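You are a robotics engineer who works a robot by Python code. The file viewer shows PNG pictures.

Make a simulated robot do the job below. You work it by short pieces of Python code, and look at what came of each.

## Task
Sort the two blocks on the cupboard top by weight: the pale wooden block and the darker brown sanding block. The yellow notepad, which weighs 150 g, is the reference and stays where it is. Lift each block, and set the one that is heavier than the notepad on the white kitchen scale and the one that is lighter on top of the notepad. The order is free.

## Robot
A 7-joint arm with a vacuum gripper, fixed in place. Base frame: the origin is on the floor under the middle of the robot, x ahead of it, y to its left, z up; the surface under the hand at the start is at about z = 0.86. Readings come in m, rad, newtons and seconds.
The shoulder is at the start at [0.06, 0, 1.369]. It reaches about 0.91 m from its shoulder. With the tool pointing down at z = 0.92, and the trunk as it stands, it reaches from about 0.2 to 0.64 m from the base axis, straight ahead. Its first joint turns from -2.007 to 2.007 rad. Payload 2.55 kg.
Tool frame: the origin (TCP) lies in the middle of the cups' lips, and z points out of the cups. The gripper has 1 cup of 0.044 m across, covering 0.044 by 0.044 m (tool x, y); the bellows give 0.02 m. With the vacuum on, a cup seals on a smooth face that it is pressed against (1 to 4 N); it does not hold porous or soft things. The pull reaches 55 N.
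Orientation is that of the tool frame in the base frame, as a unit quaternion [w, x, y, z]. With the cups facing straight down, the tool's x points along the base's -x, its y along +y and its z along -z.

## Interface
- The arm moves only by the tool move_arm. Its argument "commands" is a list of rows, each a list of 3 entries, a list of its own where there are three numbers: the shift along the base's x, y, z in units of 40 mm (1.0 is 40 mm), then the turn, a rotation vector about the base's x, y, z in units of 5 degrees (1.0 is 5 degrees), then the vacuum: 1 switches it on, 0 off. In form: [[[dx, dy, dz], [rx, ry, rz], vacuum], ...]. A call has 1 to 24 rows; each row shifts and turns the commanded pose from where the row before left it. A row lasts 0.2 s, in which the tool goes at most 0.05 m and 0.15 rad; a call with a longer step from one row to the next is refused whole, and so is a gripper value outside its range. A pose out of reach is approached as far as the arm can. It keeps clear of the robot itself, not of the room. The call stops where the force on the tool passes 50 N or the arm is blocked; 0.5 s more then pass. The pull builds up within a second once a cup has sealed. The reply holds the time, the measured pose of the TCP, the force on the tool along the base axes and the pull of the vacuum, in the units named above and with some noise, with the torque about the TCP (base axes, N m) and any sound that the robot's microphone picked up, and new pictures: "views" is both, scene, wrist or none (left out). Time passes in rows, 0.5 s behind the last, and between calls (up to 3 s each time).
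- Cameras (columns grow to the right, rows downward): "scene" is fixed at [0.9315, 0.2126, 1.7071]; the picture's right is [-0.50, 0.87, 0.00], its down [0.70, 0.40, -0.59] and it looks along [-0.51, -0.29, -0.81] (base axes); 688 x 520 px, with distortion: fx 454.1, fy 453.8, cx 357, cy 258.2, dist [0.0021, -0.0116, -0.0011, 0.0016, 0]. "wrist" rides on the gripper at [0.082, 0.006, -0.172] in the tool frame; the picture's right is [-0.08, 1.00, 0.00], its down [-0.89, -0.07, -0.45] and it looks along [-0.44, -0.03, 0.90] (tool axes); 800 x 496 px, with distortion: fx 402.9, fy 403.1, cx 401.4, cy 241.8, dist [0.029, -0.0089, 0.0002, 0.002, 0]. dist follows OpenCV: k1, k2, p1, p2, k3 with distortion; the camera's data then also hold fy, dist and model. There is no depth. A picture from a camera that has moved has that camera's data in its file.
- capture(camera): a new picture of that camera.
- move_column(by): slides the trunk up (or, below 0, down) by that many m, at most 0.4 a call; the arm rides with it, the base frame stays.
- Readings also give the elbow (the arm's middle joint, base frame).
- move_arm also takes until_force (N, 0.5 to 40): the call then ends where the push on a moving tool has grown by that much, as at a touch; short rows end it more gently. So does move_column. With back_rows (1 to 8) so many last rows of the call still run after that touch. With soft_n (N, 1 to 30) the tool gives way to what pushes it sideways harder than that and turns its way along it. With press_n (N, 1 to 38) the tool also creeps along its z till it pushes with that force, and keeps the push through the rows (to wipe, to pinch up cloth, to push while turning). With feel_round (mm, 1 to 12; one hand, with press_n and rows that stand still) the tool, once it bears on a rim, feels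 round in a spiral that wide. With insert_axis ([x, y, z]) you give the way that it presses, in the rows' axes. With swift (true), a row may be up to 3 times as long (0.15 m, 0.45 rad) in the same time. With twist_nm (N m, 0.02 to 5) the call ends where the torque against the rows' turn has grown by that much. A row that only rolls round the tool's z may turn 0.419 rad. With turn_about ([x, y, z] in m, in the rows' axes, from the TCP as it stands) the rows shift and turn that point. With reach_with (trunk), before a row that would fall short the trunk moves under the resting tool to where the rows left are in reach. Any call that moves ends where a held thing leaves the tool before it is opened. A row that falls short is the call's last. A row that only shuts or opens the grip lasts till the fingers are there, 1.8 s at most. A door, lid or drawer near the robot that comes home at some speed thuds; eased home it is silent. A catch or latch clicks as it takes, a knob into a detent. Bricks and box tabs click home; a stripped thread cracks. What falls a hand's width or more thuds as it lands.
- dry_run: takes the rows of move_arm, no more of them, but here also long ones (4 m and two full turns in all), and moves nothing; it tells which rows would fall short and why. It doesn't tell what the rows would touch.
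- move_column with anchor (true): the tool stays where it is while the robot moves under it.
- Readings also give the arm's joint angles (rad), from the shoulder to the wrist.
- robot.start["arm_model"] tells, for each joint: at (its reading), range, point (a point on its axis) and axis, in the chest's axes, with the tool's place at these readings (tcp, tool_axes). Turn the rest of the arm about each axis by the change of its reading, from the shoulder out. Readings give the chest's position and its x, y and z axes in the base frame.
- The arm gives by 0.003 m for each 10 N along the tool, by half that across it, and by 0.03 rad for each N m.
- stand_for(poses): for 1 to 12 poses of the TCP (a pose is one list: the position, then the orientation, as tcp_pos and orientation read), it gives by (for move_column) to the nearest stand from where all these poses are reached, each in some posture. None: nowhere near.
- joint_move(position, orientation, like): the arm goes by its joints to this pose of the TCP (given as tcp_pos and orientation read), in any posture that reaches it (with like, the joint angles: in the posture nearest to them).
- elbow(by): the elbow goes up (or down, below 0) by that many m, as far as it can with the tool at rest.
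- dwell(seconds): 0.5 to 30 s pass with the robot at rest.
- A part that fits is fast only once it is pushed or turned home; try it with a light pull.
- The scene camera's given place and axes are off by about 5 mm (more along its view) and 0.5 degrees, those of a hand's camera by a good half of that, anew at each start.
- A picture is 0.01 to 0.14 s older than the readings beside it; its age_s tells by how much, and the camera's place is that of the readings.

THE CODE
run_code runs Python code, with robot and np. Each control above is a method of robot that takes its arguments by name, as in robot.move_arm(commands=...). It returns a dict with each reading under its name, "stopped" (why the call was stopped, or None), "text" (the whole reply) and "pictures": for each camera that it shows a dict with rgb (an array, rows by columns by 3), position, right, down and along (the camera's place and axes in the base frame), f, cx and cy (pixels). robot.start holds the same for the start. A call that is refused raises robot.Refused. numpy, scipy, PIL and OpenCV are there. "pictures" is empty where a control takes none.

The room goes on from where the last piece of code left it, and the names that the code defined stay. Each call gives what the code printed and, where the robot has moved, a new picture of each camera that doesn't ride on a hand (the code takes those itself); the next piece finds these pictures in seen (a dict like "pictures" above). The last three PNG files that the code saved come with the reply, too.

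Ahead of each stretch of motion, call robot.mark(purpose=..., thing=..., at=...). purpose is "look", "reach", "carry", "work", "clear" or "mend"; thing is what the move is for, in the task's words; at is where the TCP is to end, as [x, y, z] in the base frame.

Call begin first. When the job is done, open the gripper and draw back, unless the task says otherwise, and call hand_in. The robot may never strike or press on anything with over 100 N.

Request:
begin()

```text
The code runs in /workdir/runs/start0.
t: 0.0
tcp_pos: [0.2829, -0.2806, 1.121]
orientation: [0.0, 0.0, 1.0, 0.0]
wrist_force: [-0.1, -0.4, 0.2]
torque: [0.0, -0.02, -0.01]
pull: 0.1
joint angles: [0.901, 0.351, 0.105, 2.11, 0.0, 0.576, -0.902]
elbow: [0.1558, -0.1215, 1.6412]
trunk travel left (down, up): [-0.921, 0.069]
chest position: [-0.0007, -0.0011, 1.3684]
chest axes: [[1.0, 0.0004, -0.0002], [-0.0004, 1.0, 0.0], [0.0002, 0.0, 1.0]]
at 0 s; pictures: scene
```

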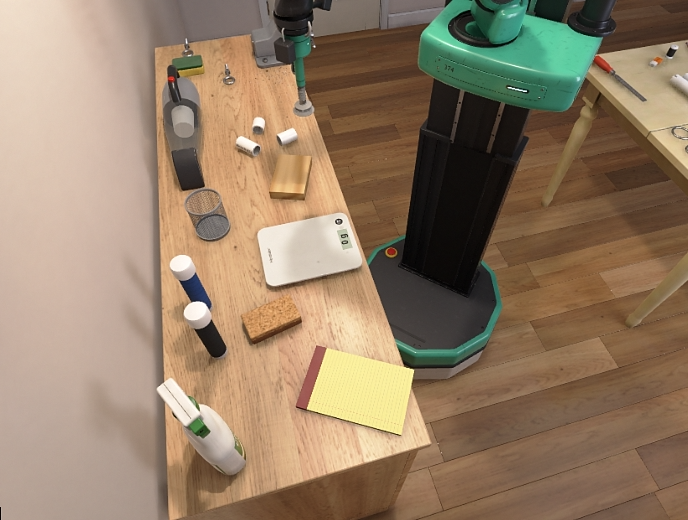

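```python
from PIL import Image
import cv2
print(robot.start.keys())
print(robot.start['arm_model'])
s=robot.capture(camera='scene'); w=robot.capture(camera='wrist')
print(s['text']); print(w['text'])
S=s['pictures']['scene']; W=w['pictures']['wrist']
print({k:v for k,v in S.items() if k!='rgb'});print({k:v for k,v in W.items() if k!='rgb'})
Image.fromarray(W['rgb']).save('w0.png')
Image.fromarray(S['rgb'][120:450,200:450]).resize((1000,1320),Image.BICUBIC).save('s0.png')
```

```text
dict_keys(['stopped', 'text', 't', 'tcp_pos', 'orientation', 'wrist_force', 'torque', 'pull', 'joint angles', 'elbow', 'trunk travel left (down, up)', 'chest position', 'chest axes', 'pictures', 'arm_model'])
{'at': [0.90111, 0.35116, 0.10472, 2.10958, 0.0, 0.57613, -0.90164], 'range': [[-1.95477, 1.95477], [-0.31416, 2.70526], [-0.45379, 1.65806], [0.03491, 2.56563], [-2.86234, 2.86234], [-2.00713, 0.95993], [-3.00197, 3.00197]], 'point': [[0.0598, 0.0, -0.0998], [0.0598, 0.0, 0.0002], [0.0933, -0.0423, 0.1475], [0.156, -0.1216, 0.2727], [0.2088, -0.1883, 0.2073], [0.2816, -0.2802, 0.027], [0.2816, -0.2802, -0.043]], 'axis': [[0.0002, 0.0, -1.0], [0.7841, 0.6207, 0.0001], [0.7841, 0.6207, 0.0001], [0.7841, 0.6207, 0.0001], [0.3383, -0.4272, -0.8385], [0.784, 0.6207, 0.0001], [0.0001, -0.0001, -1.0]], 'slides': [False, False, False, False, False, False, False], 'tcp': [0.2816, -0.2802, -0.246], 'tool_axes': [[-1.0, -0.0004, -0.0001], [-0.0004, 1.0, -0.0001], [0.0001, -0.0001, -1.0]]}
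taken
taken
{'position': array([0.9315, 0.2126, 1.7071]), 'right': array([-0.498 ,  0.8672,  0.    ]), 'down': array([ 0.6995,  0.4017, -0.5911]), 'along': array([-0.5126, -0.2943, -0.8066]), 'f': 454.1, 'cx': 357.0, 'cy': 258.2, 'fy': 453.8, 'dist': array([ 0.0021, -0.0116, -0.0011,  0.0016,  0.    ]), 'model': 'radial', 'age_s': 0.054}
{'position': array([ 0.2014, -0.273 ,  1.2933]), 'right': array([ 7.980e-02,  9.968e-01, -4.000e-04]), 'down': array([ 0.8922, -0.0713,  0.446 ]), 'along': array([ 0.4446, -0.036 , -0.8951]), 'f': 402.9, 'cx': 401.4, 'cy': 241.8, 'fy': 403.1, 'dist': array([ 0.029 , -0.0089,  0.0002,  0.002 ,  0.    ]), 'model': 'radial', 'age_s': 0.028}
at 0 s; pictures: w0.png, s0.png
```

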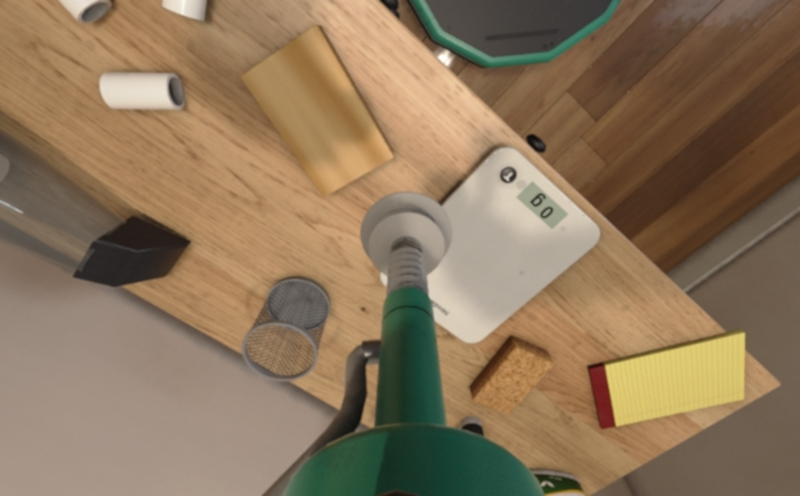

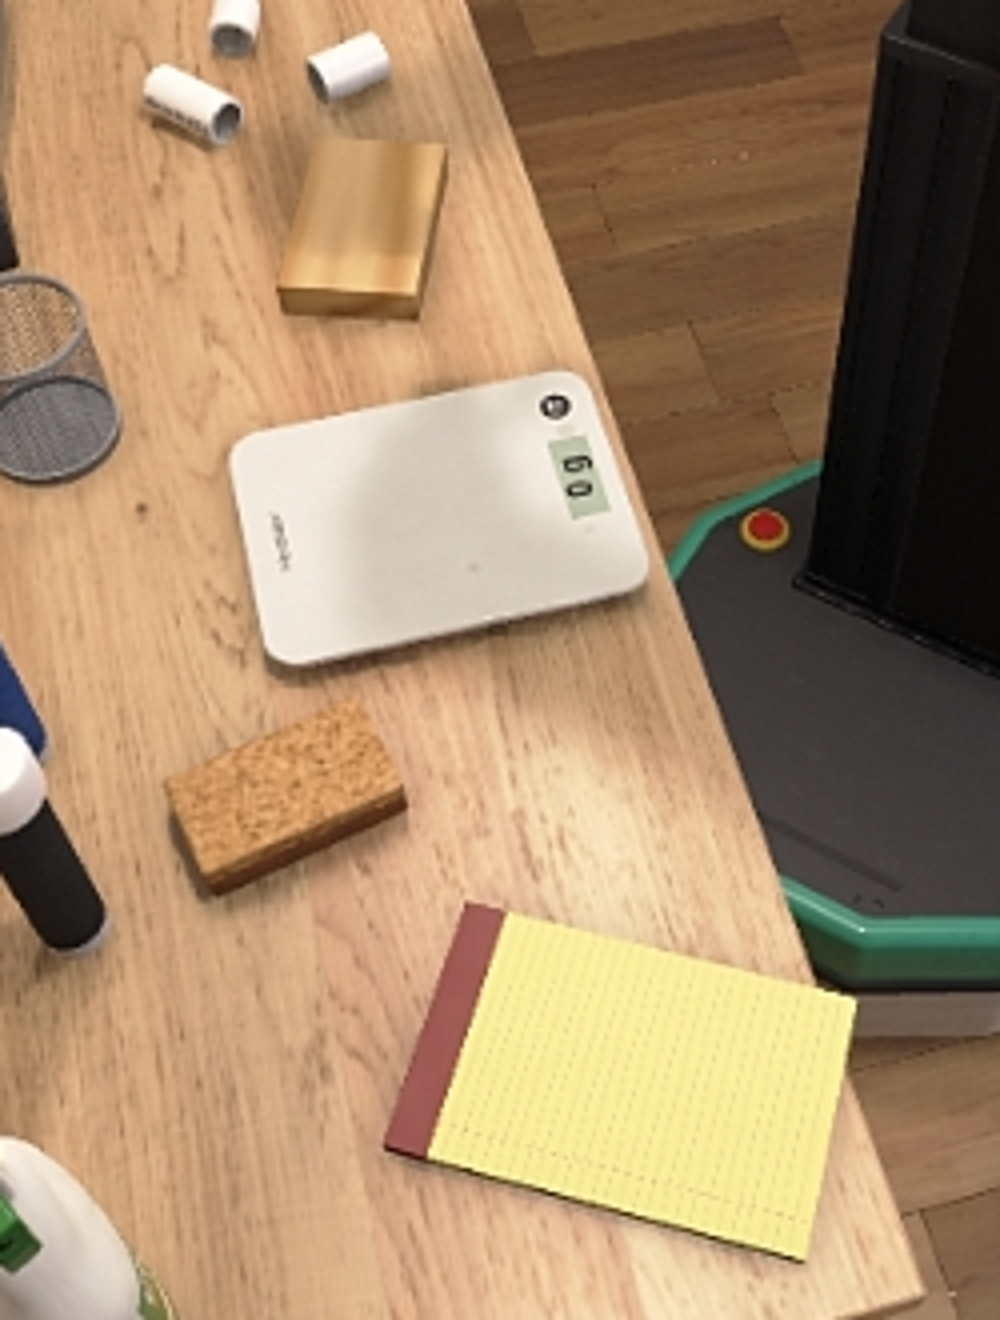

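```python
def ray(C,u,v):
    K=np.array([[C['f'],0,C['cx']],[0,C['fy'],C['cy']],[0,0,1]])
    p=cv2.undistortPoints(np.array([[[u,v]]],float),K,np.array(C['dist']))[0,0]
    d=p[0]*C['right']+p[1]*C['down']+C['along']
    return np.array(C['position']),d/np.linalg.norm(d)
def atz(C,u,v,z):
    o,d=ray(C,u,v); return o+d*(z-o[2])/d[2]
def tri(*obs):
    A=np.zeros((3,3));b=np.zeros(3);rs=[ray(*o) for o in obs]
    for o,d in rs:
        M=np.eye(3)-np.outer(d,d);A+=M;b+=M@o
    p=np.linalg.solve(A,b)
    return p,[np.linalg.norm(np.cross(p-o,d)) for o,d in rs]
def proj(C,p):
    R=np.array([C['right'],C['down'],C['along']]);q=R@(np.array(p)-C['position'])
    K=np.array([[C['f'],0,C['cx']],[0,C['fy'],C['cy']],[0,0,1]])
    return cv2.projectPoints(q[None],np.zeros(3),np.zeros(3),K,np.array(C['dist']))[0].ravel()
def crop(C,x0,y0,x1,y1,k,name):
    Image.fromarray(C['rgb'][y0:y1,x0:x1]).resize(((x1-x0)*k,(y1-y0)*k),Image.BICUBIC).save(name)
np.set_printoptions(precision=4,suppress=True)
crop(W,220,10,420,210,5,'a.png')
crop(W,420,130,780,450,3,'b.png')
crop(S,230,140,330,360,6,'c.png')
```

```text
at 0 s; pictures: a.png, b.png, c.png
```

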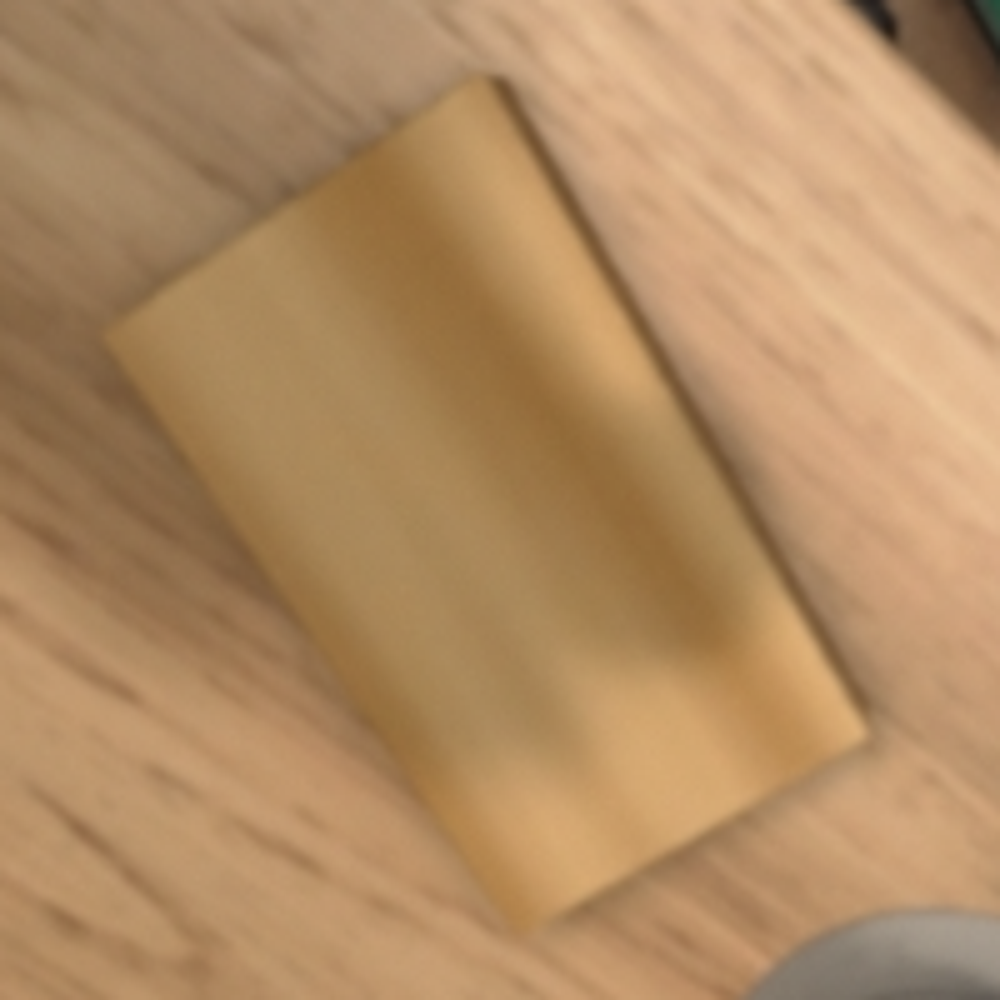

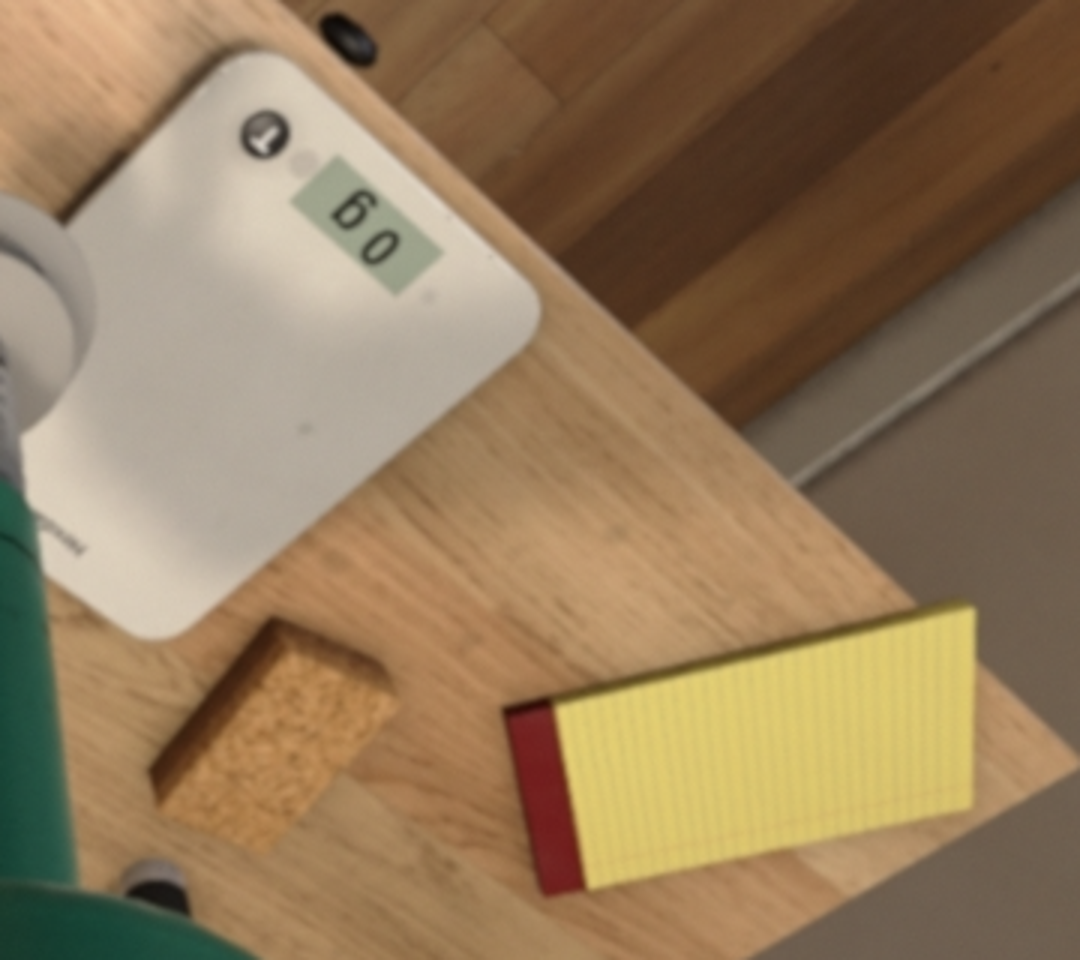

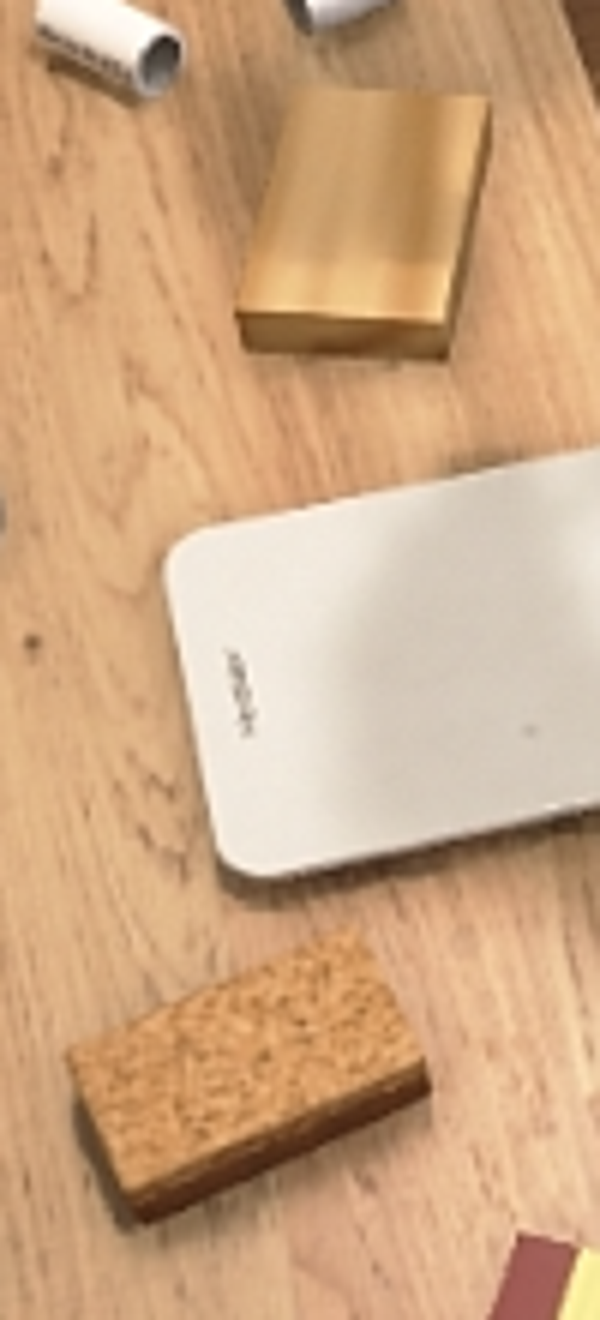

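```python
def A(x,y): return (W,220+(x+.5)/5-.5,10+(y+.5)/5-.5)
def B(x,y): return (W,420+(x+.5)/3-.5,130+(y+.5)/3-.5)
def Cc(x,y): return (S,230+(x+.5)/6-.5,140+(y+.5)/6-.5)
def D(x,y): return (S,200+(x+.5)/4-.5,120+(y+.5)/4-.5)
sets={
'wood':[(A(103,338),Cc(300,88)),(A(487,76),Cc(490,97)),(A(866,735),Cc(445,321)),(A(520,938),Cc(237,311))],
'cork':[(B(292,643),Cc(355,922)),(B(397,700),Cc(427,1055)),(B(262,855),Cc(130,1195)),(B(160,806),Cc(68,1055))],
'pad':[(B(505,712),D(467,903)),(B(975,607),D(857,997)),(B(972,806),D(804,1258)),(B(545,897),D(385,1146))],
'scale':[(B(265,134),D(555,406)),(B(306,429),D(473,567)),(B(338,155),D(586,436)),(B(444,253),D(610,512)),(B(397,297),D(571,519)),(B(290,201),D(547,442))],
'table':[(B(1080,765),D(924,1298)),((W,363,309),D(141,508))]}
P={}
for k,v in sets.items():
    print(k);P[k]=[]
    for o in v:
        p,e=tri(*o);P[k].append(p);print(p,np.round(e,4))
    P[k]=np.array(P[k]);print('mean',P[k].mean(0),'sides',np.linalg.norm(P[k]-np.roll(P[k],1,0),axis=1))
print(proj(S,robot.start['tcp_pos']),proj(W,robot.start['tcp_pos']))
crop(S,270,70,340,130,10,'a.png')
```

```text
wood
[ 0.2221 -0.4263  0.8975] [0.0048 0.0048]
[ 0.1869 -0.3485  0.9009] [0.0048 0.0048]
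[ 0.3061 -0.2937  0.8951] [0.0043 0.0043]
[ 0.344  -0.3712  0.8935] [0.0052 0.0052]
mean [ 0.2648 -0.3599  0.8967] sides [0.1338 0.0855 0.1313 0.0863]
cork
[ 0.5615 -0.1592  0.8904] [0.0058 0.0058]
[ 0.5943 -0.1103  0.8906] [0.0027 0.0027]
[ 0.6866 -0.1654  0.8901] [0.003 0.003]
[ 0.6545 -0.2144  0.8889] [0.0051 0.0051]
mean [ 0.6242 -0.1623  0.89  ] sides [0.1081 0.0588 0.1075 0.0586]
pad
[ 0.6261 -0.0528  0.8692] [0.0034 0.0034]
[0.5753 0.1368 0.8722] [0.0018 0.0018]
[0.6969 0.1697 0.8709] [0.0022 0.0022]
[ 0.7485 -0.0193  0.8706] [0.0029 0.0029]
mean [0.6617 0.0586 0.8707] sides [0.1269 0.1963 0.126  0.1959]
scale
[ 0.3359 -0.1763  0.8878] [0.0036 0.0036]
[ 0.4581 -0.1554  0.8847] [0.004 0.004]
[ 0.3458 -0.1498  0.8861] [0.003 0.003]
[ 0.3867 -0.1094  0.8851] [0.0032 0.0032]
[ 0.4027 -0.1253  0.8862] [0.0036 0.0036]
[ 0.3615 -0.1663  0.887 ] [0.0036 0.0036]
mean [ 0.3818 -0.1471  0.8862] sides [0.0275 0.124  0.1125 0.0575 0.0226 0.0581]
table
[0.6836 0.2223 0.8613] [0.0013 0.0013]
[ 0.5097 -0.3525  0.8663] [0.0057 0.0057]
mean [ 0.5967 -0.0651  0.8638] sides [0.6006 0.6006]
[307.0344 112.264 ] [399.2815 234.2138]
at 0 s; pictures: a.png
```

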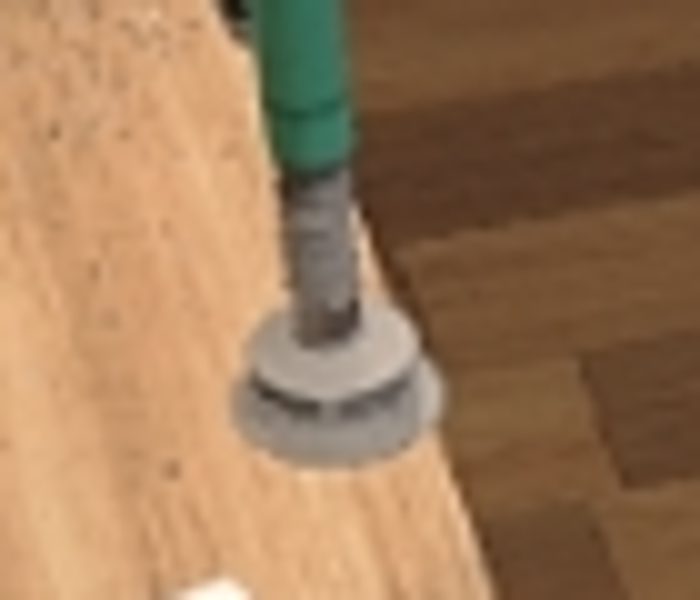

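```python
from scipy.optimize import least_squares
from scipy.spatial.transform import Rotation as Rot
def adj(C,x):
    R=Rot.from_rotvec(x[3:6]).as_matrix();D_=dict(C)
    D_['position']=C['position']+x[:3]
    for k in('right','down','along'):D_[k]=R@C[k]
    return D_
obs=[o for v in sets.values() for o in v]
tcp0=np.array(robot.start['tcp_pos'])
th=np.linspace(0,2*np.pi,90);ring=tcp0+0.022*np.c_[np.cos(th),np.sin(th),0*th]
for C in (S,W):
    q=np.array([proj(C,p) for p in ring]);print(q.min(0),q.max(0))
def res(x):
    S2,W2=adj(S,x[:6]),adj(W,x[6:]);r=[]
    for a,b in obs:
        o1,d1=ray(W2,*a[1:]);o2,d2=ray(S2,*b[1:]);n=np.cross(d1,d2);r.append((o1-o2)@n/np.linalg.norm(n)/0.0015)
    r+=list((proj(S2,tcp0)-[303.3,109.8])/0.8)
    q=np.array([proj(W2,p) for p in ring[::2]])
    r+=[((q[:,0].min()+q[:,0].max())/2-406)/1.5,(q[:,1].min()-191)/1.5]
    r+=list(x[:3]/.005)+list(x[3:6]/.007)+list(x[6:9]/.003)+list(x[9:]/.0045)
    return np.array(r)
sol=least_squares(res,np.zeros(12),x_scale=.005,diff_step=None);print(sol.x,sol.fun.round(1))
S2,W2=adj(S,sol.x[:6]),adj(W,sol.x[6:])
for k,v in sets.items():
    P[k]=np.array([tri((W2,*a[1:]),(S2,*b[1:]))[0] for a,b in v]);print(k,P[k],P[k].mean(0))
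sc=np.array([atz(S2,*D(*p)[1:],P['scale'][:,2].mean()) for p in [(225,439),(583,366),(657,588),(271,671)]]);print(sc,sc.mean(0))
q=[0,0,1,0]
for p in [[.265,-.36,.88],[.43,-.2,.91],[.624,-.162,.88],[.66,.058,.89],[.66,.058,.98],[.624,-.162,.98]]:
    print(p,robot.stand_for(poses=[p+q])['text'])
print(robot.stand_for(poses=[p+q for p in [[.265,-.36,.88],[.265,-.36,1.0],[.43,-.2,.91],[.624,-.162,.88],[.66,.058,.89],[.66,.058,.98],[.624,-.162,.98],list(tcp0)]])['text'])
```

```text
[296.4951 105.8614] [317.5555 118.842 ]
[352.7619 189.9254] [445.8527 274.1692]
[-0.0007  0.0021 -0.0037  0.0017 -0.0014 -0.0046 -0.0015 -0.0029  0.0018
  0.0006 -0.0007 -0.    ] [-0.9  0.1 -0.5 -0.1  2.5 -1.3 -1.4  1.1  0.1 -0.2  0.3 -0.5  0.   0.2
 -0.6  0.1  0.2 -0.  -0.5  0.9  0.6 -0.1 -0.4  0.1 -0.1  0.4 -0.7  0.2
 -0.2 -0.7 -0.5 -1.   0.6  0.1 -0.2 -0. ]
wood [[ 0.219  -0.4268  0.8905]
 [ 0.1828 -0.349   0.8911]
 [ 0.3047 -0.2927  0.8881]
 [ 0.3426 -0.3707  0.8882]] [ 0.2623 -0.3598  0.8894]
cork [[ 0.5626 -0.1571  0.8871]
 [ 0.5957 -0.1079  0.8877]
 [ 0.6875 -0.1637  0.8879]
 [ 0.655  -0.2128  0.8865]] [ 0.6252 -0.1604  0.8873]
pad [[ 0.6277 -0.0502  0.8665]
 [ 0.5775  0.1407  0.8697]
 [ 0.6992  0.1728  0.8695]
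 [ 0.7501 -0.0171  0.8691]] [0.6636 0.0616 0.8687]
scale [[ 0.3355 -0.1738  0.881 ]
 [ 0.4589 -0.1529  0.8801]
 [ 0.3457 -0.147   0.8795]
 [ 0.3871 -0.1062  0.8794]
 [ 0.4032 -0.1223  0.8807]
 [ 0.3615 -0.1637  0.8807]] [ 0.382  -0.1443  0.8802]
table [[ 0.686   0.2257  0.8599]
 [ 0.5092 -0.3515  0.8628]] [ 0.5976 -0.0629  0.8614]
[[ 0.453  -0.3299  0.8802]
 [ 0.2991 -0.1759  0.8802]
 [ 0.4208 -0.0568  0.8802]
 [ 0.5707 -0.2102  0.8802]] [ 0.4359 -0.1932  0.8802]
[0.265, -0.36, 0.88] by: 0.0
[0.43, -0.2, 0.91] by: 0.0
[0.624, -0.162, 0.88] by: -0.1
[0.66, 0.058, 0.89] by: None
[0.66, 0.058, 0.98] by: None
[0.624, -0.162, 0.98] by: 0.0
by: None
at 0 s; pictures: scene
```

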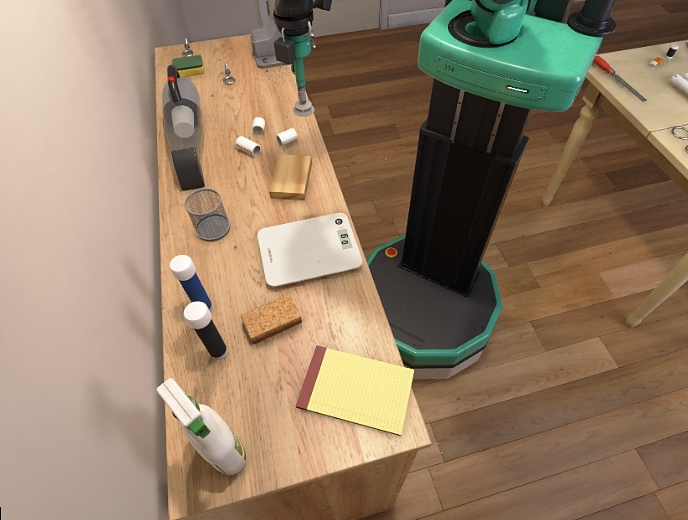

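```python
for z in (.88,.9,.95,1.0):
  print(z,[(x,robot.stand_for(poses=[[x,.055,z]+q])['text']) for x in (.62,.63,.64,.645,.65,.655,.66)])
for z in (.88,.9,.95,1.0):
  print(z,[(x,robot.stand_for(poses=[[x,-.16,z]+q])['text']) for x in (.61,.62,.625,.63,.64)])
def row(d,r=(0,0,0),v=0): return [list(map(float,np.array(d)/.04)),list(map(float,np.array(r)/np.radians(5))),v]
pts=[tcp0,[.262,-.36,.93],[.262,-.36,.885],[.262,-.36,.96],[.445,-.2,.96],[.445,-.2,.905],[.445,-.2,.96],[.625,-.16,.94],[.625,-.16,.882],[.625,-.16,.95],[.66,.06,.95],[.66,.06,.89]]
pts=np.array(pts)
print(robot.dry_run(commands=[row(d) for d in np.diff(pts,axis=0)])['text'])
```

```text
0.88 [(0.62, 'by: -0.2'), (0.63, 'by: -0.1'), (0.64, 'by: -0.1'), (0.645, 'by: -0.1'), (0.65, 'by: -0.1'), (0.655, 'by: None'), (0.66, 'by: None')]
0.9 [(0.62, 'by: -0.1'), (0.63, 'by: -0.1'), (0.64, 'by: -0.1'), (0.645, 'by: -0.1'), (0.65, 'by: -0.1'), (0.655, 'by: None'), (0.66, 'by: None')]
0.95 [(0.62, 'by: -0.1'), (0.63, 'by: -0.1'), (0.64, 'by: 0.0'), (0.645, 'by: None'), (0.65, 'by: None'), (0.655, 'by: None'), (0.66, 'by: None')]
1.0 [(0.62, 'by: 0.0'), (0.63, 'by: 0.0'), (0.64, 'by: 0.0'), (0.645, 'by: 0.0'), (0.65, 'by: 0.0'), (0.655, 'by: None'), (0.66, 'by: None')]
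0.88 [(0.61, 'by: -0.1'), (0.62, 'by: -0.1'), (0.625, 'by: -0.1'), (0.63, 'by: -0.1'), (0.64, 'by: None')]
0.9 [(0.61, 'by: -0.1'), (0.62, 'by: -0.1'), (0.625, 'by: -0.1'), (0.63, 'by: -0.1'), (0.64, 'by: None')]
0.95 [(0.61, 'by: -0.1'), (0.62, 'by: 0.0'), (0.625, 'by: None'), (0.63, 'by: None'), (0.64, 'by: None')]
1.0 [(0.61, 'by: 0.0'), (0.62, 'by: 0.0'), (0.625, 'by: 0.0'), (0.63, 'by: 0.0'), (0.64, 'by: None')]
would fall short: row 10, 11 (row 10: joint 6 at its end (1 is at the shoulder); short by 0.011 m and 0.0 rad; no clear posture reaches the last pose from here; it does with the tool turned by [0.192, -0.192, 0.0] rad about the base axes; with reach_with the robot looks for a place from which the rows are in reach)
at 0 s; pictures: scene
```

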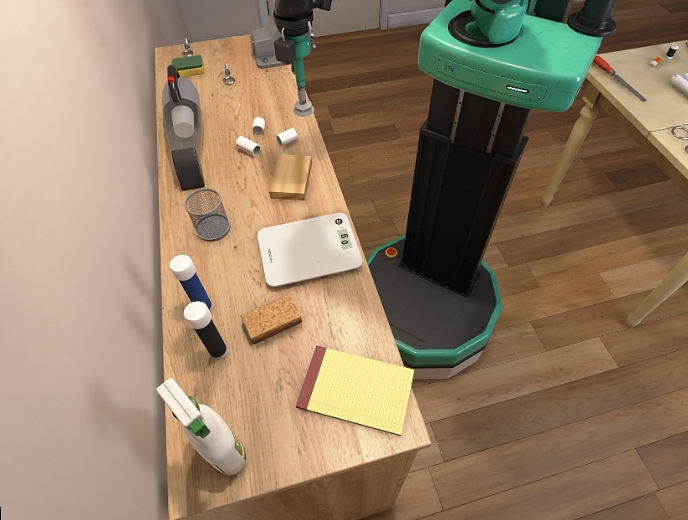

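```python
def path_rows(ctrl,yaw=0.,vac=0,step=.042,n=None):
    # Bezier through control points, eased
    from math import comb
    ctrl=np.array(ctrl,float);m=len(ctrl)-1;t=np.linspace(0,1,400)
    c=sum(comb(m,i)*((1-t)**(m-i)*t**i)[:,None]*ctrl[i] for i in range(m+1))
    s=np.r_[0,np.cumsum(np.linalg.norm(np.diff(c,axis=0),axis=1))];L=s[-1]
    if n is None:
        n=2
        while True:
            w=np.minimum(1,np.minimum(np.arange(n)+.6,n-np.arange(n)-.4)/2.4)
            if w.max()/w.sum()*L<=step and w.max()/w.sum()*abs(yaw)<.14:break
            n+=1
    w=np.minimum(1,np.minimum(np.arange(n)+.6,n-np.arange(n)-.4)/2.4);u=np.r_[0,np.cumsum(w)/w.sum()]
    p=np.c_[[np.interp(u*L,s,c[:,k]) for k in range(3)]].T
    return [row(p[i+1]-p[i],(0,0,yaw*(u[i+1]-u[i])),vac) for i in range(n)],p
wood=P['wood'].mean(0)
goal=np.array([wood[0],wood[1],.906])
rows,p=path_rows([tcp0,[goal[0],goal[1],1.02],goal])
print(robot.dry_run(commands=rows)['text'])
robot.mark(purpose='reach',thing='pale wooden block',at=[float(wood[0]),float(wood[1]),.888])
r=robot.move_arm(commands=rows,views='both');print(r['text'])
W1=r['pictures']['wrist'];Image.fromarray(W1['rgb']).save('a.png')
crop(r['pictures']['scene'],240,110,350,220,8,'b.png')
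z0=robot.dwell(seconds=1.0);print(z0['text'])
```

```text
every row is in reach
t: 2.7
tcp_pos: [0.2611, -0.3611, 0.9079]
orientation: [0.0, 0.0, 1.0, 0.0]
wrist_force: [-0.5, 0.2, -0.2]
torque: [0.01, 0.0, 0.0]
pull: 0.0
joint angles: [1.061, 0.983, 0.239, 1.641, 0.0, 0.278, -1.061]
elbow: [0.1993, -0.255, 1.4748]
joints allow a turn about the tool's z of: [4.014, -1.92]
trunk travel left (down, up): [-0.921, 0.069]
chest position: [0.0008, -0.0003, 1.368]
chest axes: [[1.0, 0.0, -0.0003], [0.0, 1.0, 0.0007], [0.0003, -0.0007, 1.0]]
t: 3.7
tcp_pos: [0.2611, -0.3611, 0.9079]
orientation: [0.0, 0.0, 1.0, 0.0]
wrist_force: [0.1, -0.3, -0.1]
mean force: [-0.31, 0.1, 0.04]
torque: [-0.04, 0.0, 0.03]
pull: 0.1
joint angles: [1.061, 0.983, 0.239, 1.641, 0.0, 0.278, -1.061]
elbow: [0.1993, -0.255, 1.4748]
trunk travel left (down, up): [-0.921, 0.069]
chest position: [0.0008, -0.0004, 1.368]
chest axes: [[1.0, 0.0, -0.0003], [0.0, 1.0, 0.0007], [0.0003, -0.0007, 1.0]]
at 4 s; pictures: scene, a.png, b.png
```

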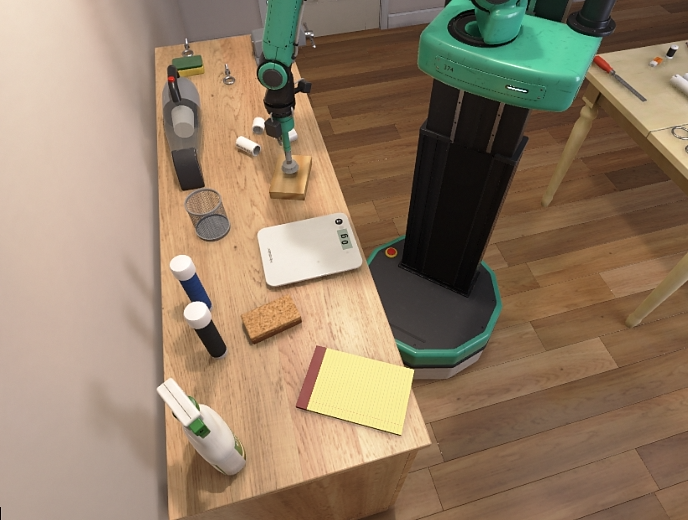

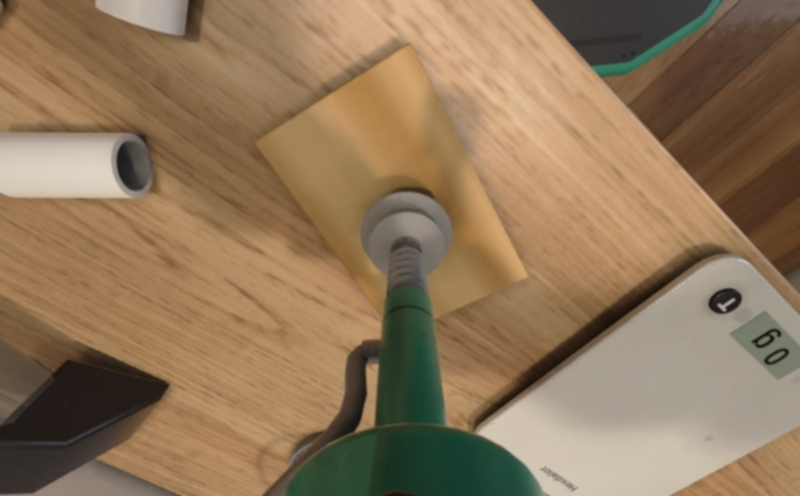

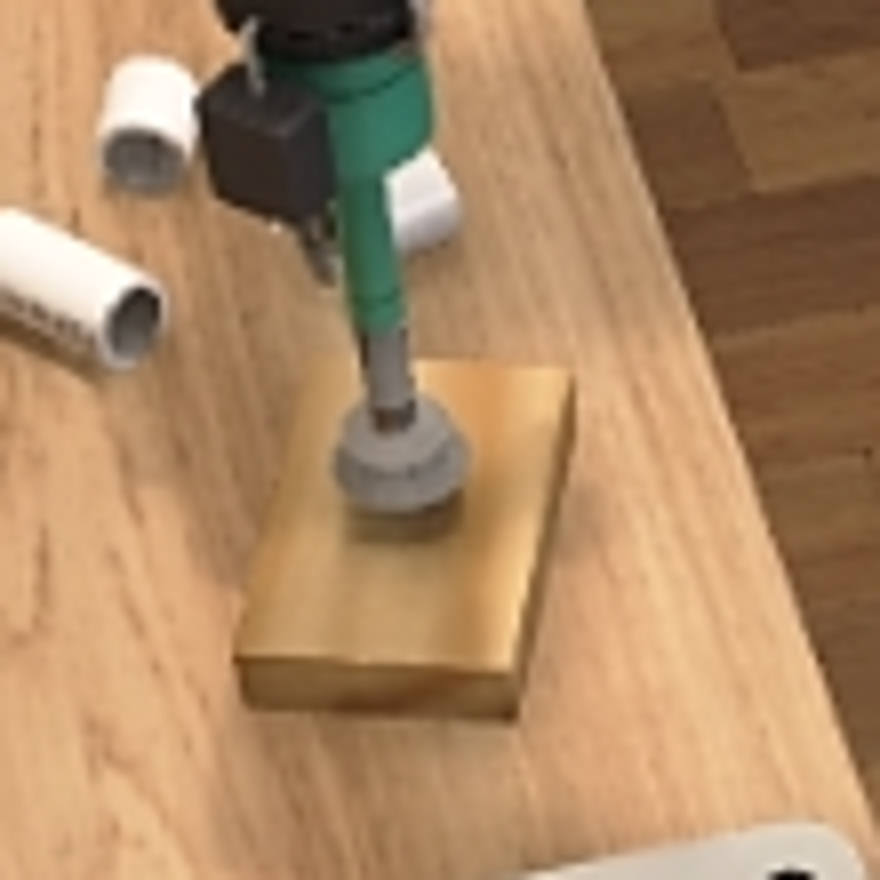

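```python
W1a=adj(W1,sol.x[6:])
c=[tri((W1a,*uv),(W2,*sets['wood'][i][0][1:]),(S2,*sets['wood'][i][1][1:])) for i,uv in enumerate([(256,143),(410,43),(527,276)])]
print(c,(c[0][0]+c[2][0])/2)
rows=[row((.0005,.0005,-.005),v=1)]*2+[row((0,0,-.004),v=1)]*1+[row((0,0,-.003),v=1)]*7
r=robot.move_arm(commands=rows,until_force=3);print(r['text'])
```

```text
[(array([ 0.2174, -0.4284,  0.8882]), [np.float64(0.0015950955009478897), np.float64(0.001960169175891022), np.float64(0.0007647873821390109)]), (array([ 0.1806, -0.3512,  0.8877]), [np.float64(0.002219194261877062), np.float64(0.002561403619707035), np.float64(0.0006615127747157617)]), (array([ 0.3037, -0.2937,  0.8857]), [np.float64(0.0014945509554973504), np.float64(0.0018234100665357688), np.float64(0.0008059016548164728)])] [ 0.2606 -0.3611  0.8869]
t: 5.2
tcp_pos: [0.2613, -0.3577, 0.8934]
orientation: [0.0, -0.001, 1.0, 0.0]
wrist_force: [0.3, -0.7, -0.1]
torque: [0.03, 0.02, 0.0]
pull: 55.0
joint angles: [1.056, 1.026, 0.244, 1.604, 0.0, 0.269, -1.058]
elbow: [0.2072, -0.2576, 1.4618]
joints allow a turn about the tool's z of: [4.014, -1.92]
trunk travel left (down, up): [-0.921, 0.069]
chest position: [-0.0022, 0.0024, 1.3688]
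chest axes: [[1.0, 0.0, 0.0014], [0.0, 1.0, -0.0016], [-0.0014, 0.0016, 1.0]]
stopped in row 5: the force on the tool changed by as much as was asked; the commanded pose now lies on the row's line, as far along as the tool got
at 5 s; pictures: scene
```

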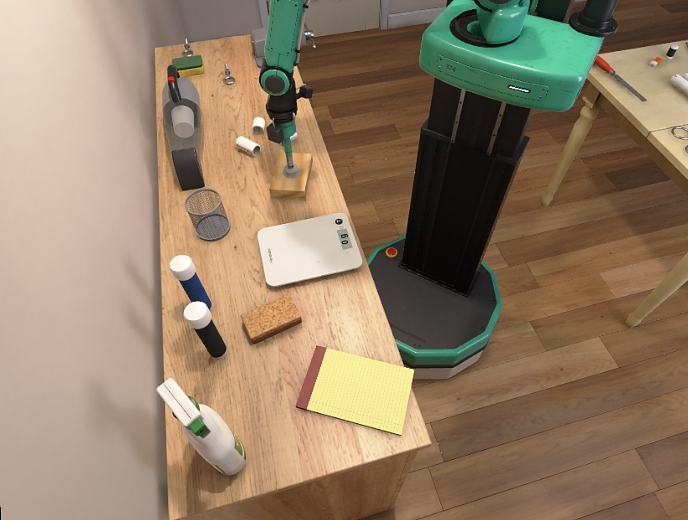

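```python
cur=np.array(r['tcp_pos']);goal=cur+[0,0,.06]
robot.mark(purpose='carry',thing='pale wooden block',at=goal.tolist())
rows,p=path_rows([cur,goal],vac=1,step=.025)
r=robot.move_arm(commands=rows,views='both');print(r['text'])
Image.fromarray(r['pictures']['wrist']['rgb']).save('a.png');crop(r['pictures']['scene'],240,110,350,220,8,'b.png')
Wl=r['pictures']['wrist'];Sl=r['pictures']['scene']
z1=robot.dwell(seconds=2.0);print(z1['text'])
```

```text
t: 7.1
tcp_pos: [0.2645, -0.3587, 0.9523]
orientation: [0.0, -0.001, 1.0, 0.0]
wrist_force: [0.2, 0.2, -0.9]
torque: [0.0, -0.02, -0.02]
pull: 54.4
joint angles: [1.054, 0.864, 0.229, 1.705, 0.0, 0.346, -1.056]
elbow: [0.1974, -0.2404, 1.5088]
joints allow a turn about the tool's z of: [4.014, -1.92]
trunk travel left (down, up): [-0.921, 0.069]
chest position: [-0.0023, 0.0026, 1.3688]
chest axes: [[1.0, 0.0, 0.0015], [0.0, 1.0, -0.0018], [-0.0015, 0.0018, 1.0]]
t: 9.1
tcp_pos: [0.264, -0.3586, 0.9524]
orientation: [0.0, 0.0, 1.0, 0.0]
wrist_force: [0.4, 0.3, -1.7]
mean force: [-0.13, 0.0, -1.68]
torque: [0.04, 0.0, 0.0]
pull: 55.3
joint angles: [1.056, 0.864, 0.229, 1.707, 0.0, 0.344, -1.056]
elbow: [0.1974, -0.2404, 1.5088]
trunk travel left (down, up): [-0.921, 0.069]
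chest position: [-0.0024, 0.0027, 1.3688]
chest axes: [[1.0, 0.0, 0.0016], [0.0, 1.0, -0.0019], [-0.0016, 0.0019, 1.0]]
at 9 s; pictures: scene, a.png, b.png
```

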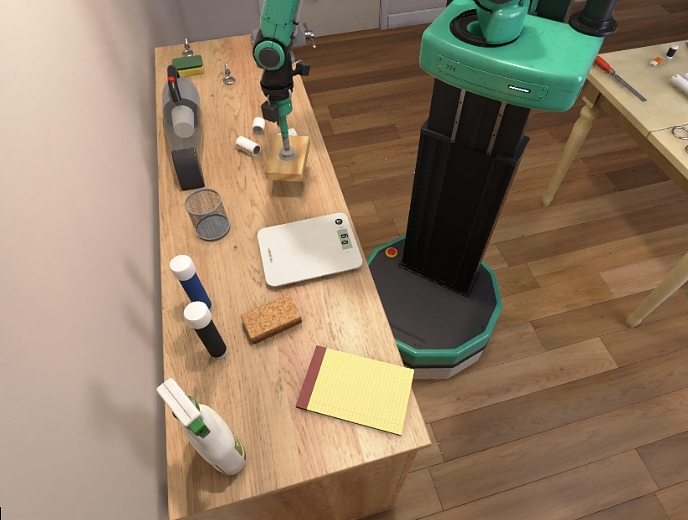

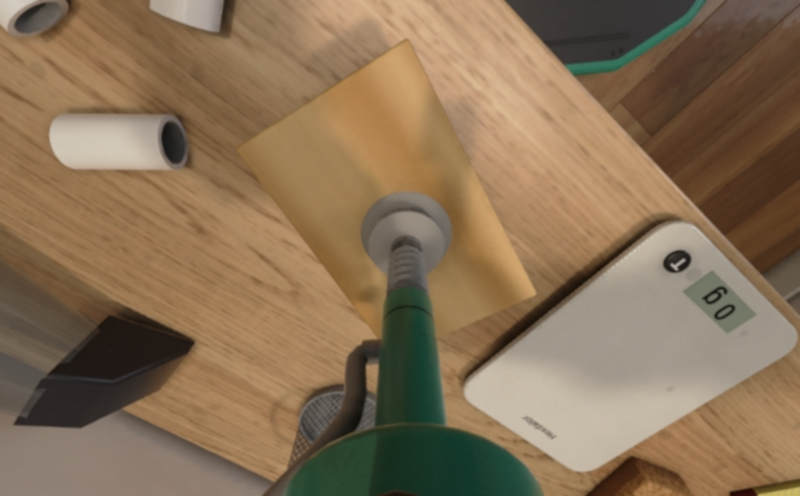

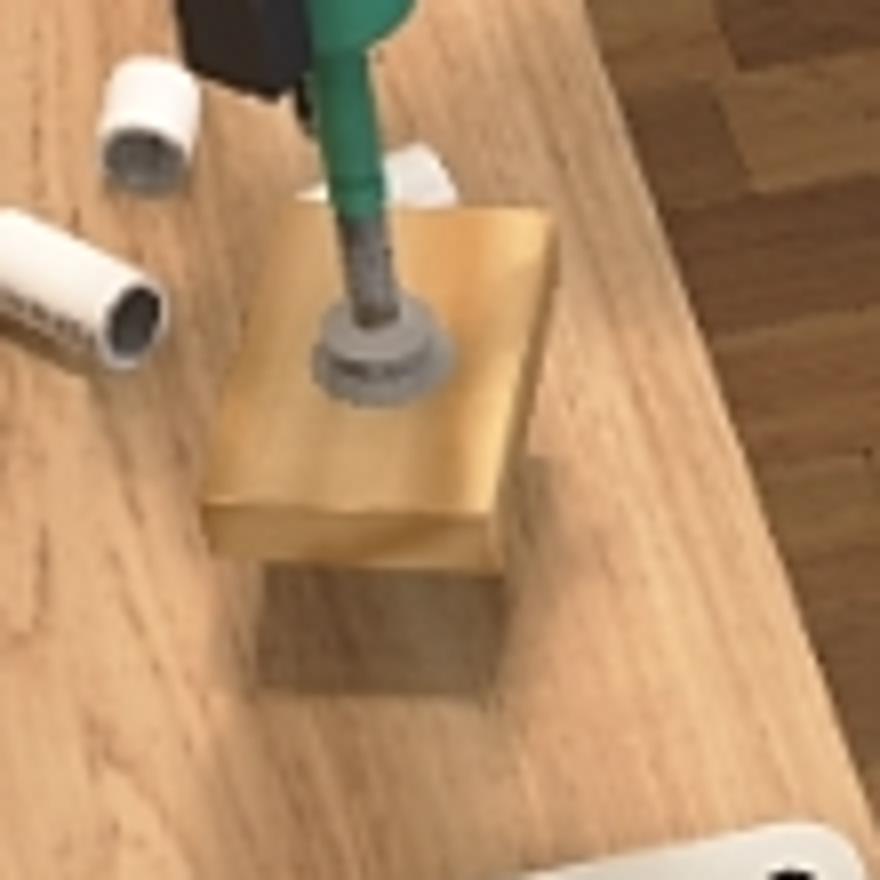

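```python
z2=robot.dwell(seconds=5.0);print(z2['text'])
Wla=adj(Wl,sol.x[6:])
for uv,s_ in zip([(237,149),(407,39),(536,294)],[(284,202),(554,211),(494,514)]):
    print(tri((Wla,*uv),(S2,240+(s_[0]+.5)/8-.5,110+(s_[1]+.5)/8-.5)))
print(tri((Wla,677,261),(W1a,725,301),(W2,*sets['scale'][0][0][1:]),(S2,*sets['scale'][0][1][1:])))
print(tri((Wla,669,389),(W1a,708,439),(W2,*sets['scale'][1][0][1:]),(S2,*sets['scale'][1][1][1:])))
print('basket',atz(S2,211,225,.86),'glue',atz(S2,218,351,.86),atz(S2,203,304,.86),'spray',atz(S2,228,452,.86))
```

```text
t: 14.1
tcp_pos: [0.264, -0.3586, 0.9524]
orientation: [0.0, 0.0, 1.0, 0.0]
wrist_force: [-0.4, -0.5, -1.8]
mean force: [-0.08, -0.01, -1.58]
torque: [0.04, -0.01, 0.0]
pull: 55.0
joint angles: [1.056, 0.864, 0.229, 1.707, 0.0, 0.344, -1.056]
elbow: [0.1974, -0.2404, 1.5088]
trunk travel left (down, up): [-0.921, 0.069]
chest position: [-0.0024, 0.0027, 1.3688]
chest axes: [[1.0, 0.0, 0.0016], [0.0, 1.0, -0.0019], [-0.0016, 0.0019, 1.0]]
(array([ 0.2175, -0.4289,  0.9512]), [np.float64(0.0018025667771073574), np.float64(0.0018025667771072393)])
(array([ 0.1805, -0.3511,  0.9538]), [np.float64(0.0007159562235429868), np.float64(0.0007159562235431123)])
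(array([ 0.3029, -0.2927,  0.9512]), [np.float64(0.0005087748828284309), np.float64(0.0005087748828285592)])
(array([ 0.3341, -0.1737,  0.879 ]), [np.float64(0.0016341367933788344), np.float64(0.0012272149772729086), np.float64(0.0020025644753705095), np.float64(0.0009566238439632073)])
(array([ 0.4579, -0.1528,  0.878 ]), [np.float64(0.001559204294462786), np.float64(0.0011310219851301101), np.float64(0.0018281257129248172), np.float64(0.001083014915923554)])
basket [ 0.4842 -0.4465  0.86  ] glue [ 0.7334 -0.217   0.86  ] [ 0.6646 -0.3156  0.86  ] spray [ 0.8741 -0.0775  0.86  ]
at 14 s; pictures: scene
```

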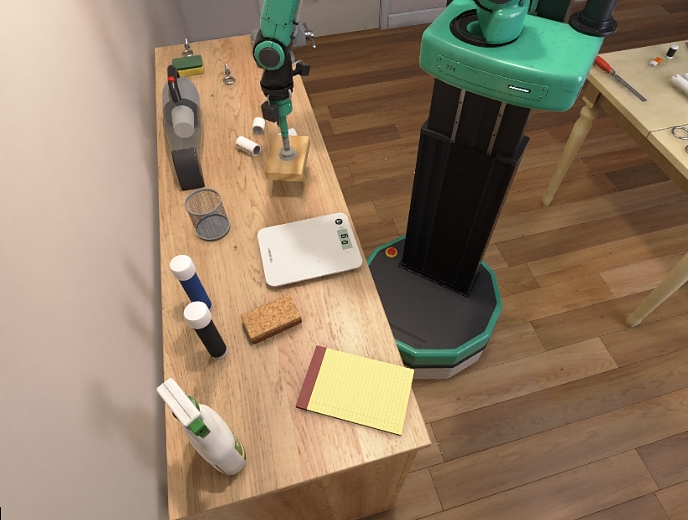

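```python
cur=np.array(z2['tcp_pos']);goal=np.array([.446,-.197,.92])
rows,p=path_rows([cur,[.33,-.30,.965],[goal[0],goal[1],.975],goal],yaw=np.radians(20),vac=1,step=.038)
print(p,robot.dry_run(commands=rows)['text'])
robot.mark(purpose='carry',thing='pale wooden block',at=[.446,-.197,.907])
r=robot.move_arm(commands=rows);print(r['text'])
if not r['stopped']:
    r=robot.move_arm(commands=[row((0,0,-.003),v=1)]*9,until_force=2.5,views='both');print(r['text'])
    Image.fromarray(r['pictures']['wrist']['rgb']).save('a.png');crop(r['pictures']['scene'],245,190,375,300,8,'b.png')
```

```text
[[ 0.264  -0.3586  0.9524]
 [ 0.2702 -0.3531  0.9535]
 [ 0.2867 -0.3384  0.9563]
 [ 0.3116 -0.3164  0.9595]
 [ 0.3365 -0.2942  0.9616]
 [ 0.3615 -0.2721  0.9623]
 [ 0.3864 -0.2499  0.9609]
 [ 0.4111 -0.2279  0.9563]
 [ 0.4345 -0.2072  0.9448]
 [ 0.445  -0.1978  0.9282]
 [ 0.446  -0.197   0.92  ]] every row is in reach
t: 16.6
tcp_pos: [0.4442, -0.1964, 0.9205]
orientation: [0.0, -0.172, 0.985, -0.002]
wrist_force: [0.6, 0.1, -1.9]
torque: [0.01, 0.0, 0.03]
pull: 54.7
joint angles: [0.471, 0.984, 0.236, 1.564, -0.009, 0.36, -0.808]
elbow: [0.3185, -0.1319, 1.476]
joints allow a turn about the tool's z of: [3.84, -2.094]
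trunk travel left (down, up): [-0.921, 0.069]
chest position: [-0.0027, 0.0014, 1.3684]
chest axes: [[1.0, 0.0, 0.002], [0.0, 1.0, -0.0014], [-0.002, 0.0014, 1.0]]
t: 18.5
tcp_pos: [0.443, -0.1962, 0.9056]
orientation: [-0.001, -0.17, 0.985, -0.003]
wrist_force: [-0.3, 1.0, -1.0]
torque: [0.0, -0.03, 0.04]
pull: 55.3
joint angles: [0.471, 1.025, 0.243, 1.534, -0.009, 0.344, -0.806]
elbow: [0.3234, -0.134, 1.4646]
joints allow a turn about the tool's z of: [3.84, -2.094]
trunk travel left (down, up): [-0.921, 0.069]
chest position: [-0.0025, 0.0014, 1.3683]
chest axes: [[1.0, 0.0, 0.0019], [0.0, 1.0, -0.0015], [-0.0019, 0.0015, 1.0]]
stopped in row 7: the force on the tool changed by as much as was asked; the commanded pose now lies on the row's line, as far along as the tool got
at 18 s; pictures: scene, a.png, b.png
```

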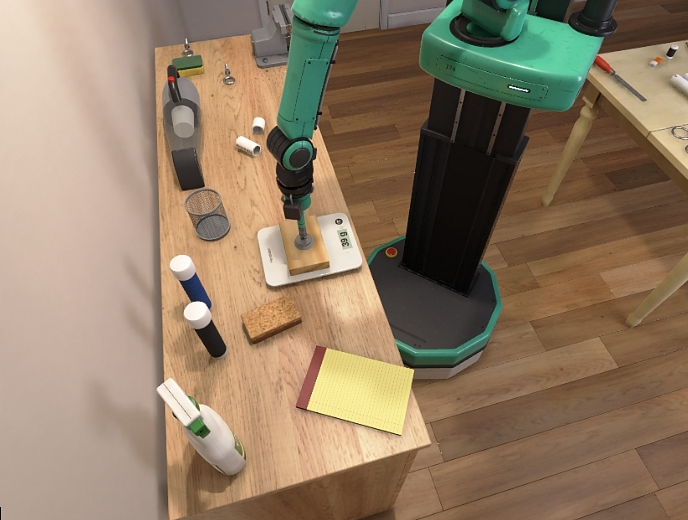

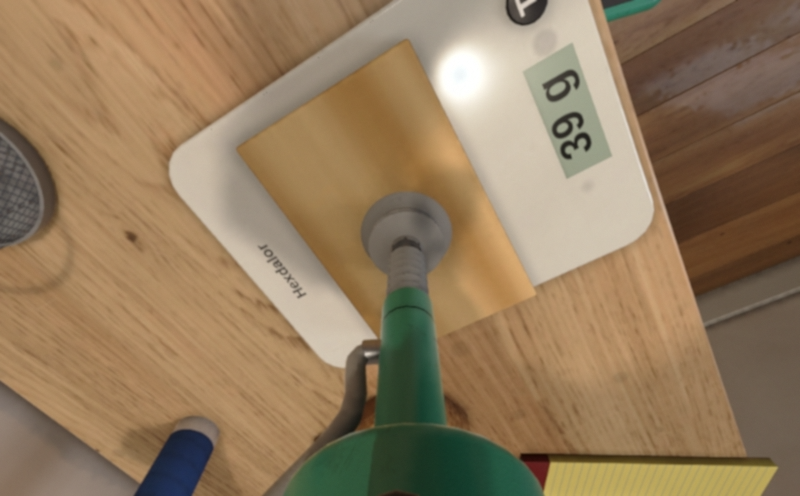

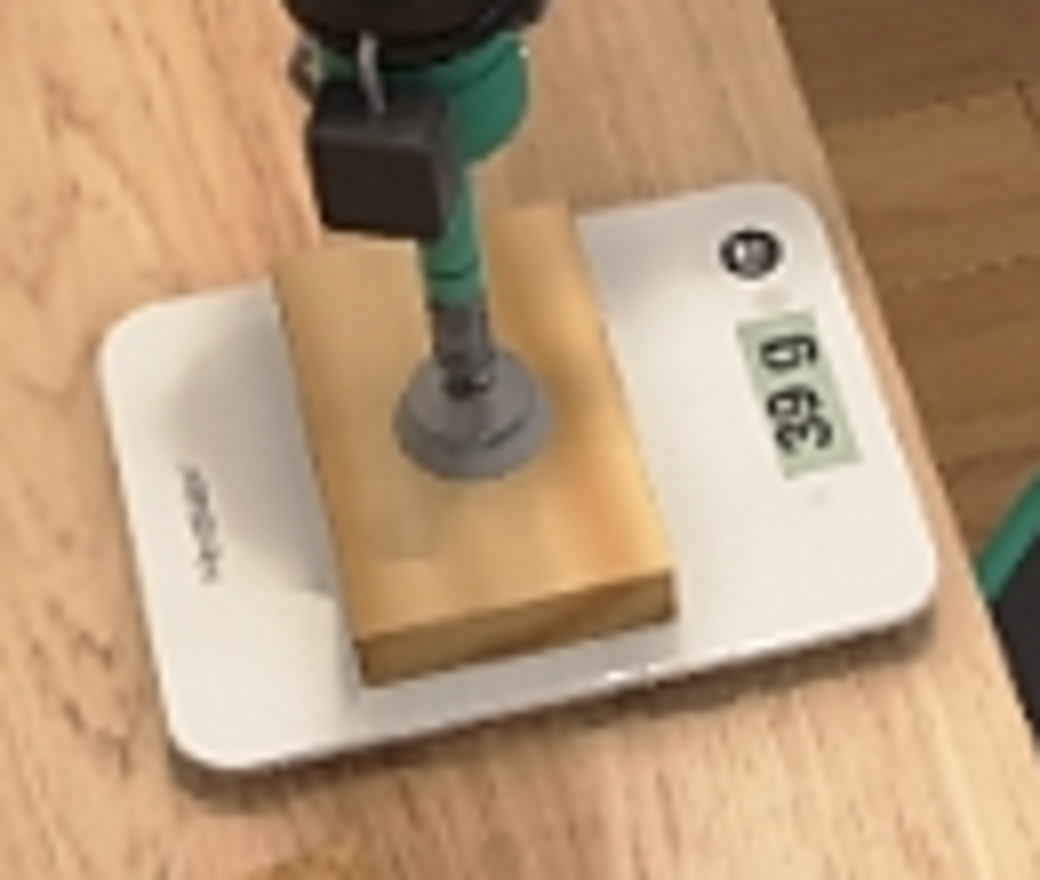

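```python
cur=np.array(r['tcp_pos']);goal=cur+[0,0,.035]
robot.mark(purpose='clear',thing='pale wooden block',at=goal.tolist())
rows=[row((0,0,0),v=0)]*3+[row((0,0,d),v=0) for d in(.006,.015,.014)]
r=robot.move_arm(commands=rows,views='both');print(r['text'])
Wr=r['pictures']['wrist']
Image.fromarray(Wr['rgb']).save('a.png');crop(r['pictures']['scene'],245,190,375,300,8,'b.png')
```

```text
t: 21.4
tcp_pos: [0.4444, -0.1946, 0.9416]
orientation: [-0.002, -0.17, 0.985, -0.003]
wrist_force: [0.4, 0.3, 0.4]
torque: [0.03, 0.0, -0.01]
pull: 0.0
joint angles: [0.471, 0.909, 0.243, 1.616, -0.01, 0.372, -0.806]
elbow: [0.3116, -0.1284, 1.4946]
joints allow a turn about the tool's z of: [3.84, -2.094]
trunk travel left (down, up): [-0.921, 0.069]
chest position: [0.0017, 0.0005, 1.3684]
chest axes: [[1.0, 0.0, -0.001], [0.0, 1.0, -0.0002], [0.001, 0.0002, 1.0]]
at 21 s; pictures: scene, a.png, b.png
```

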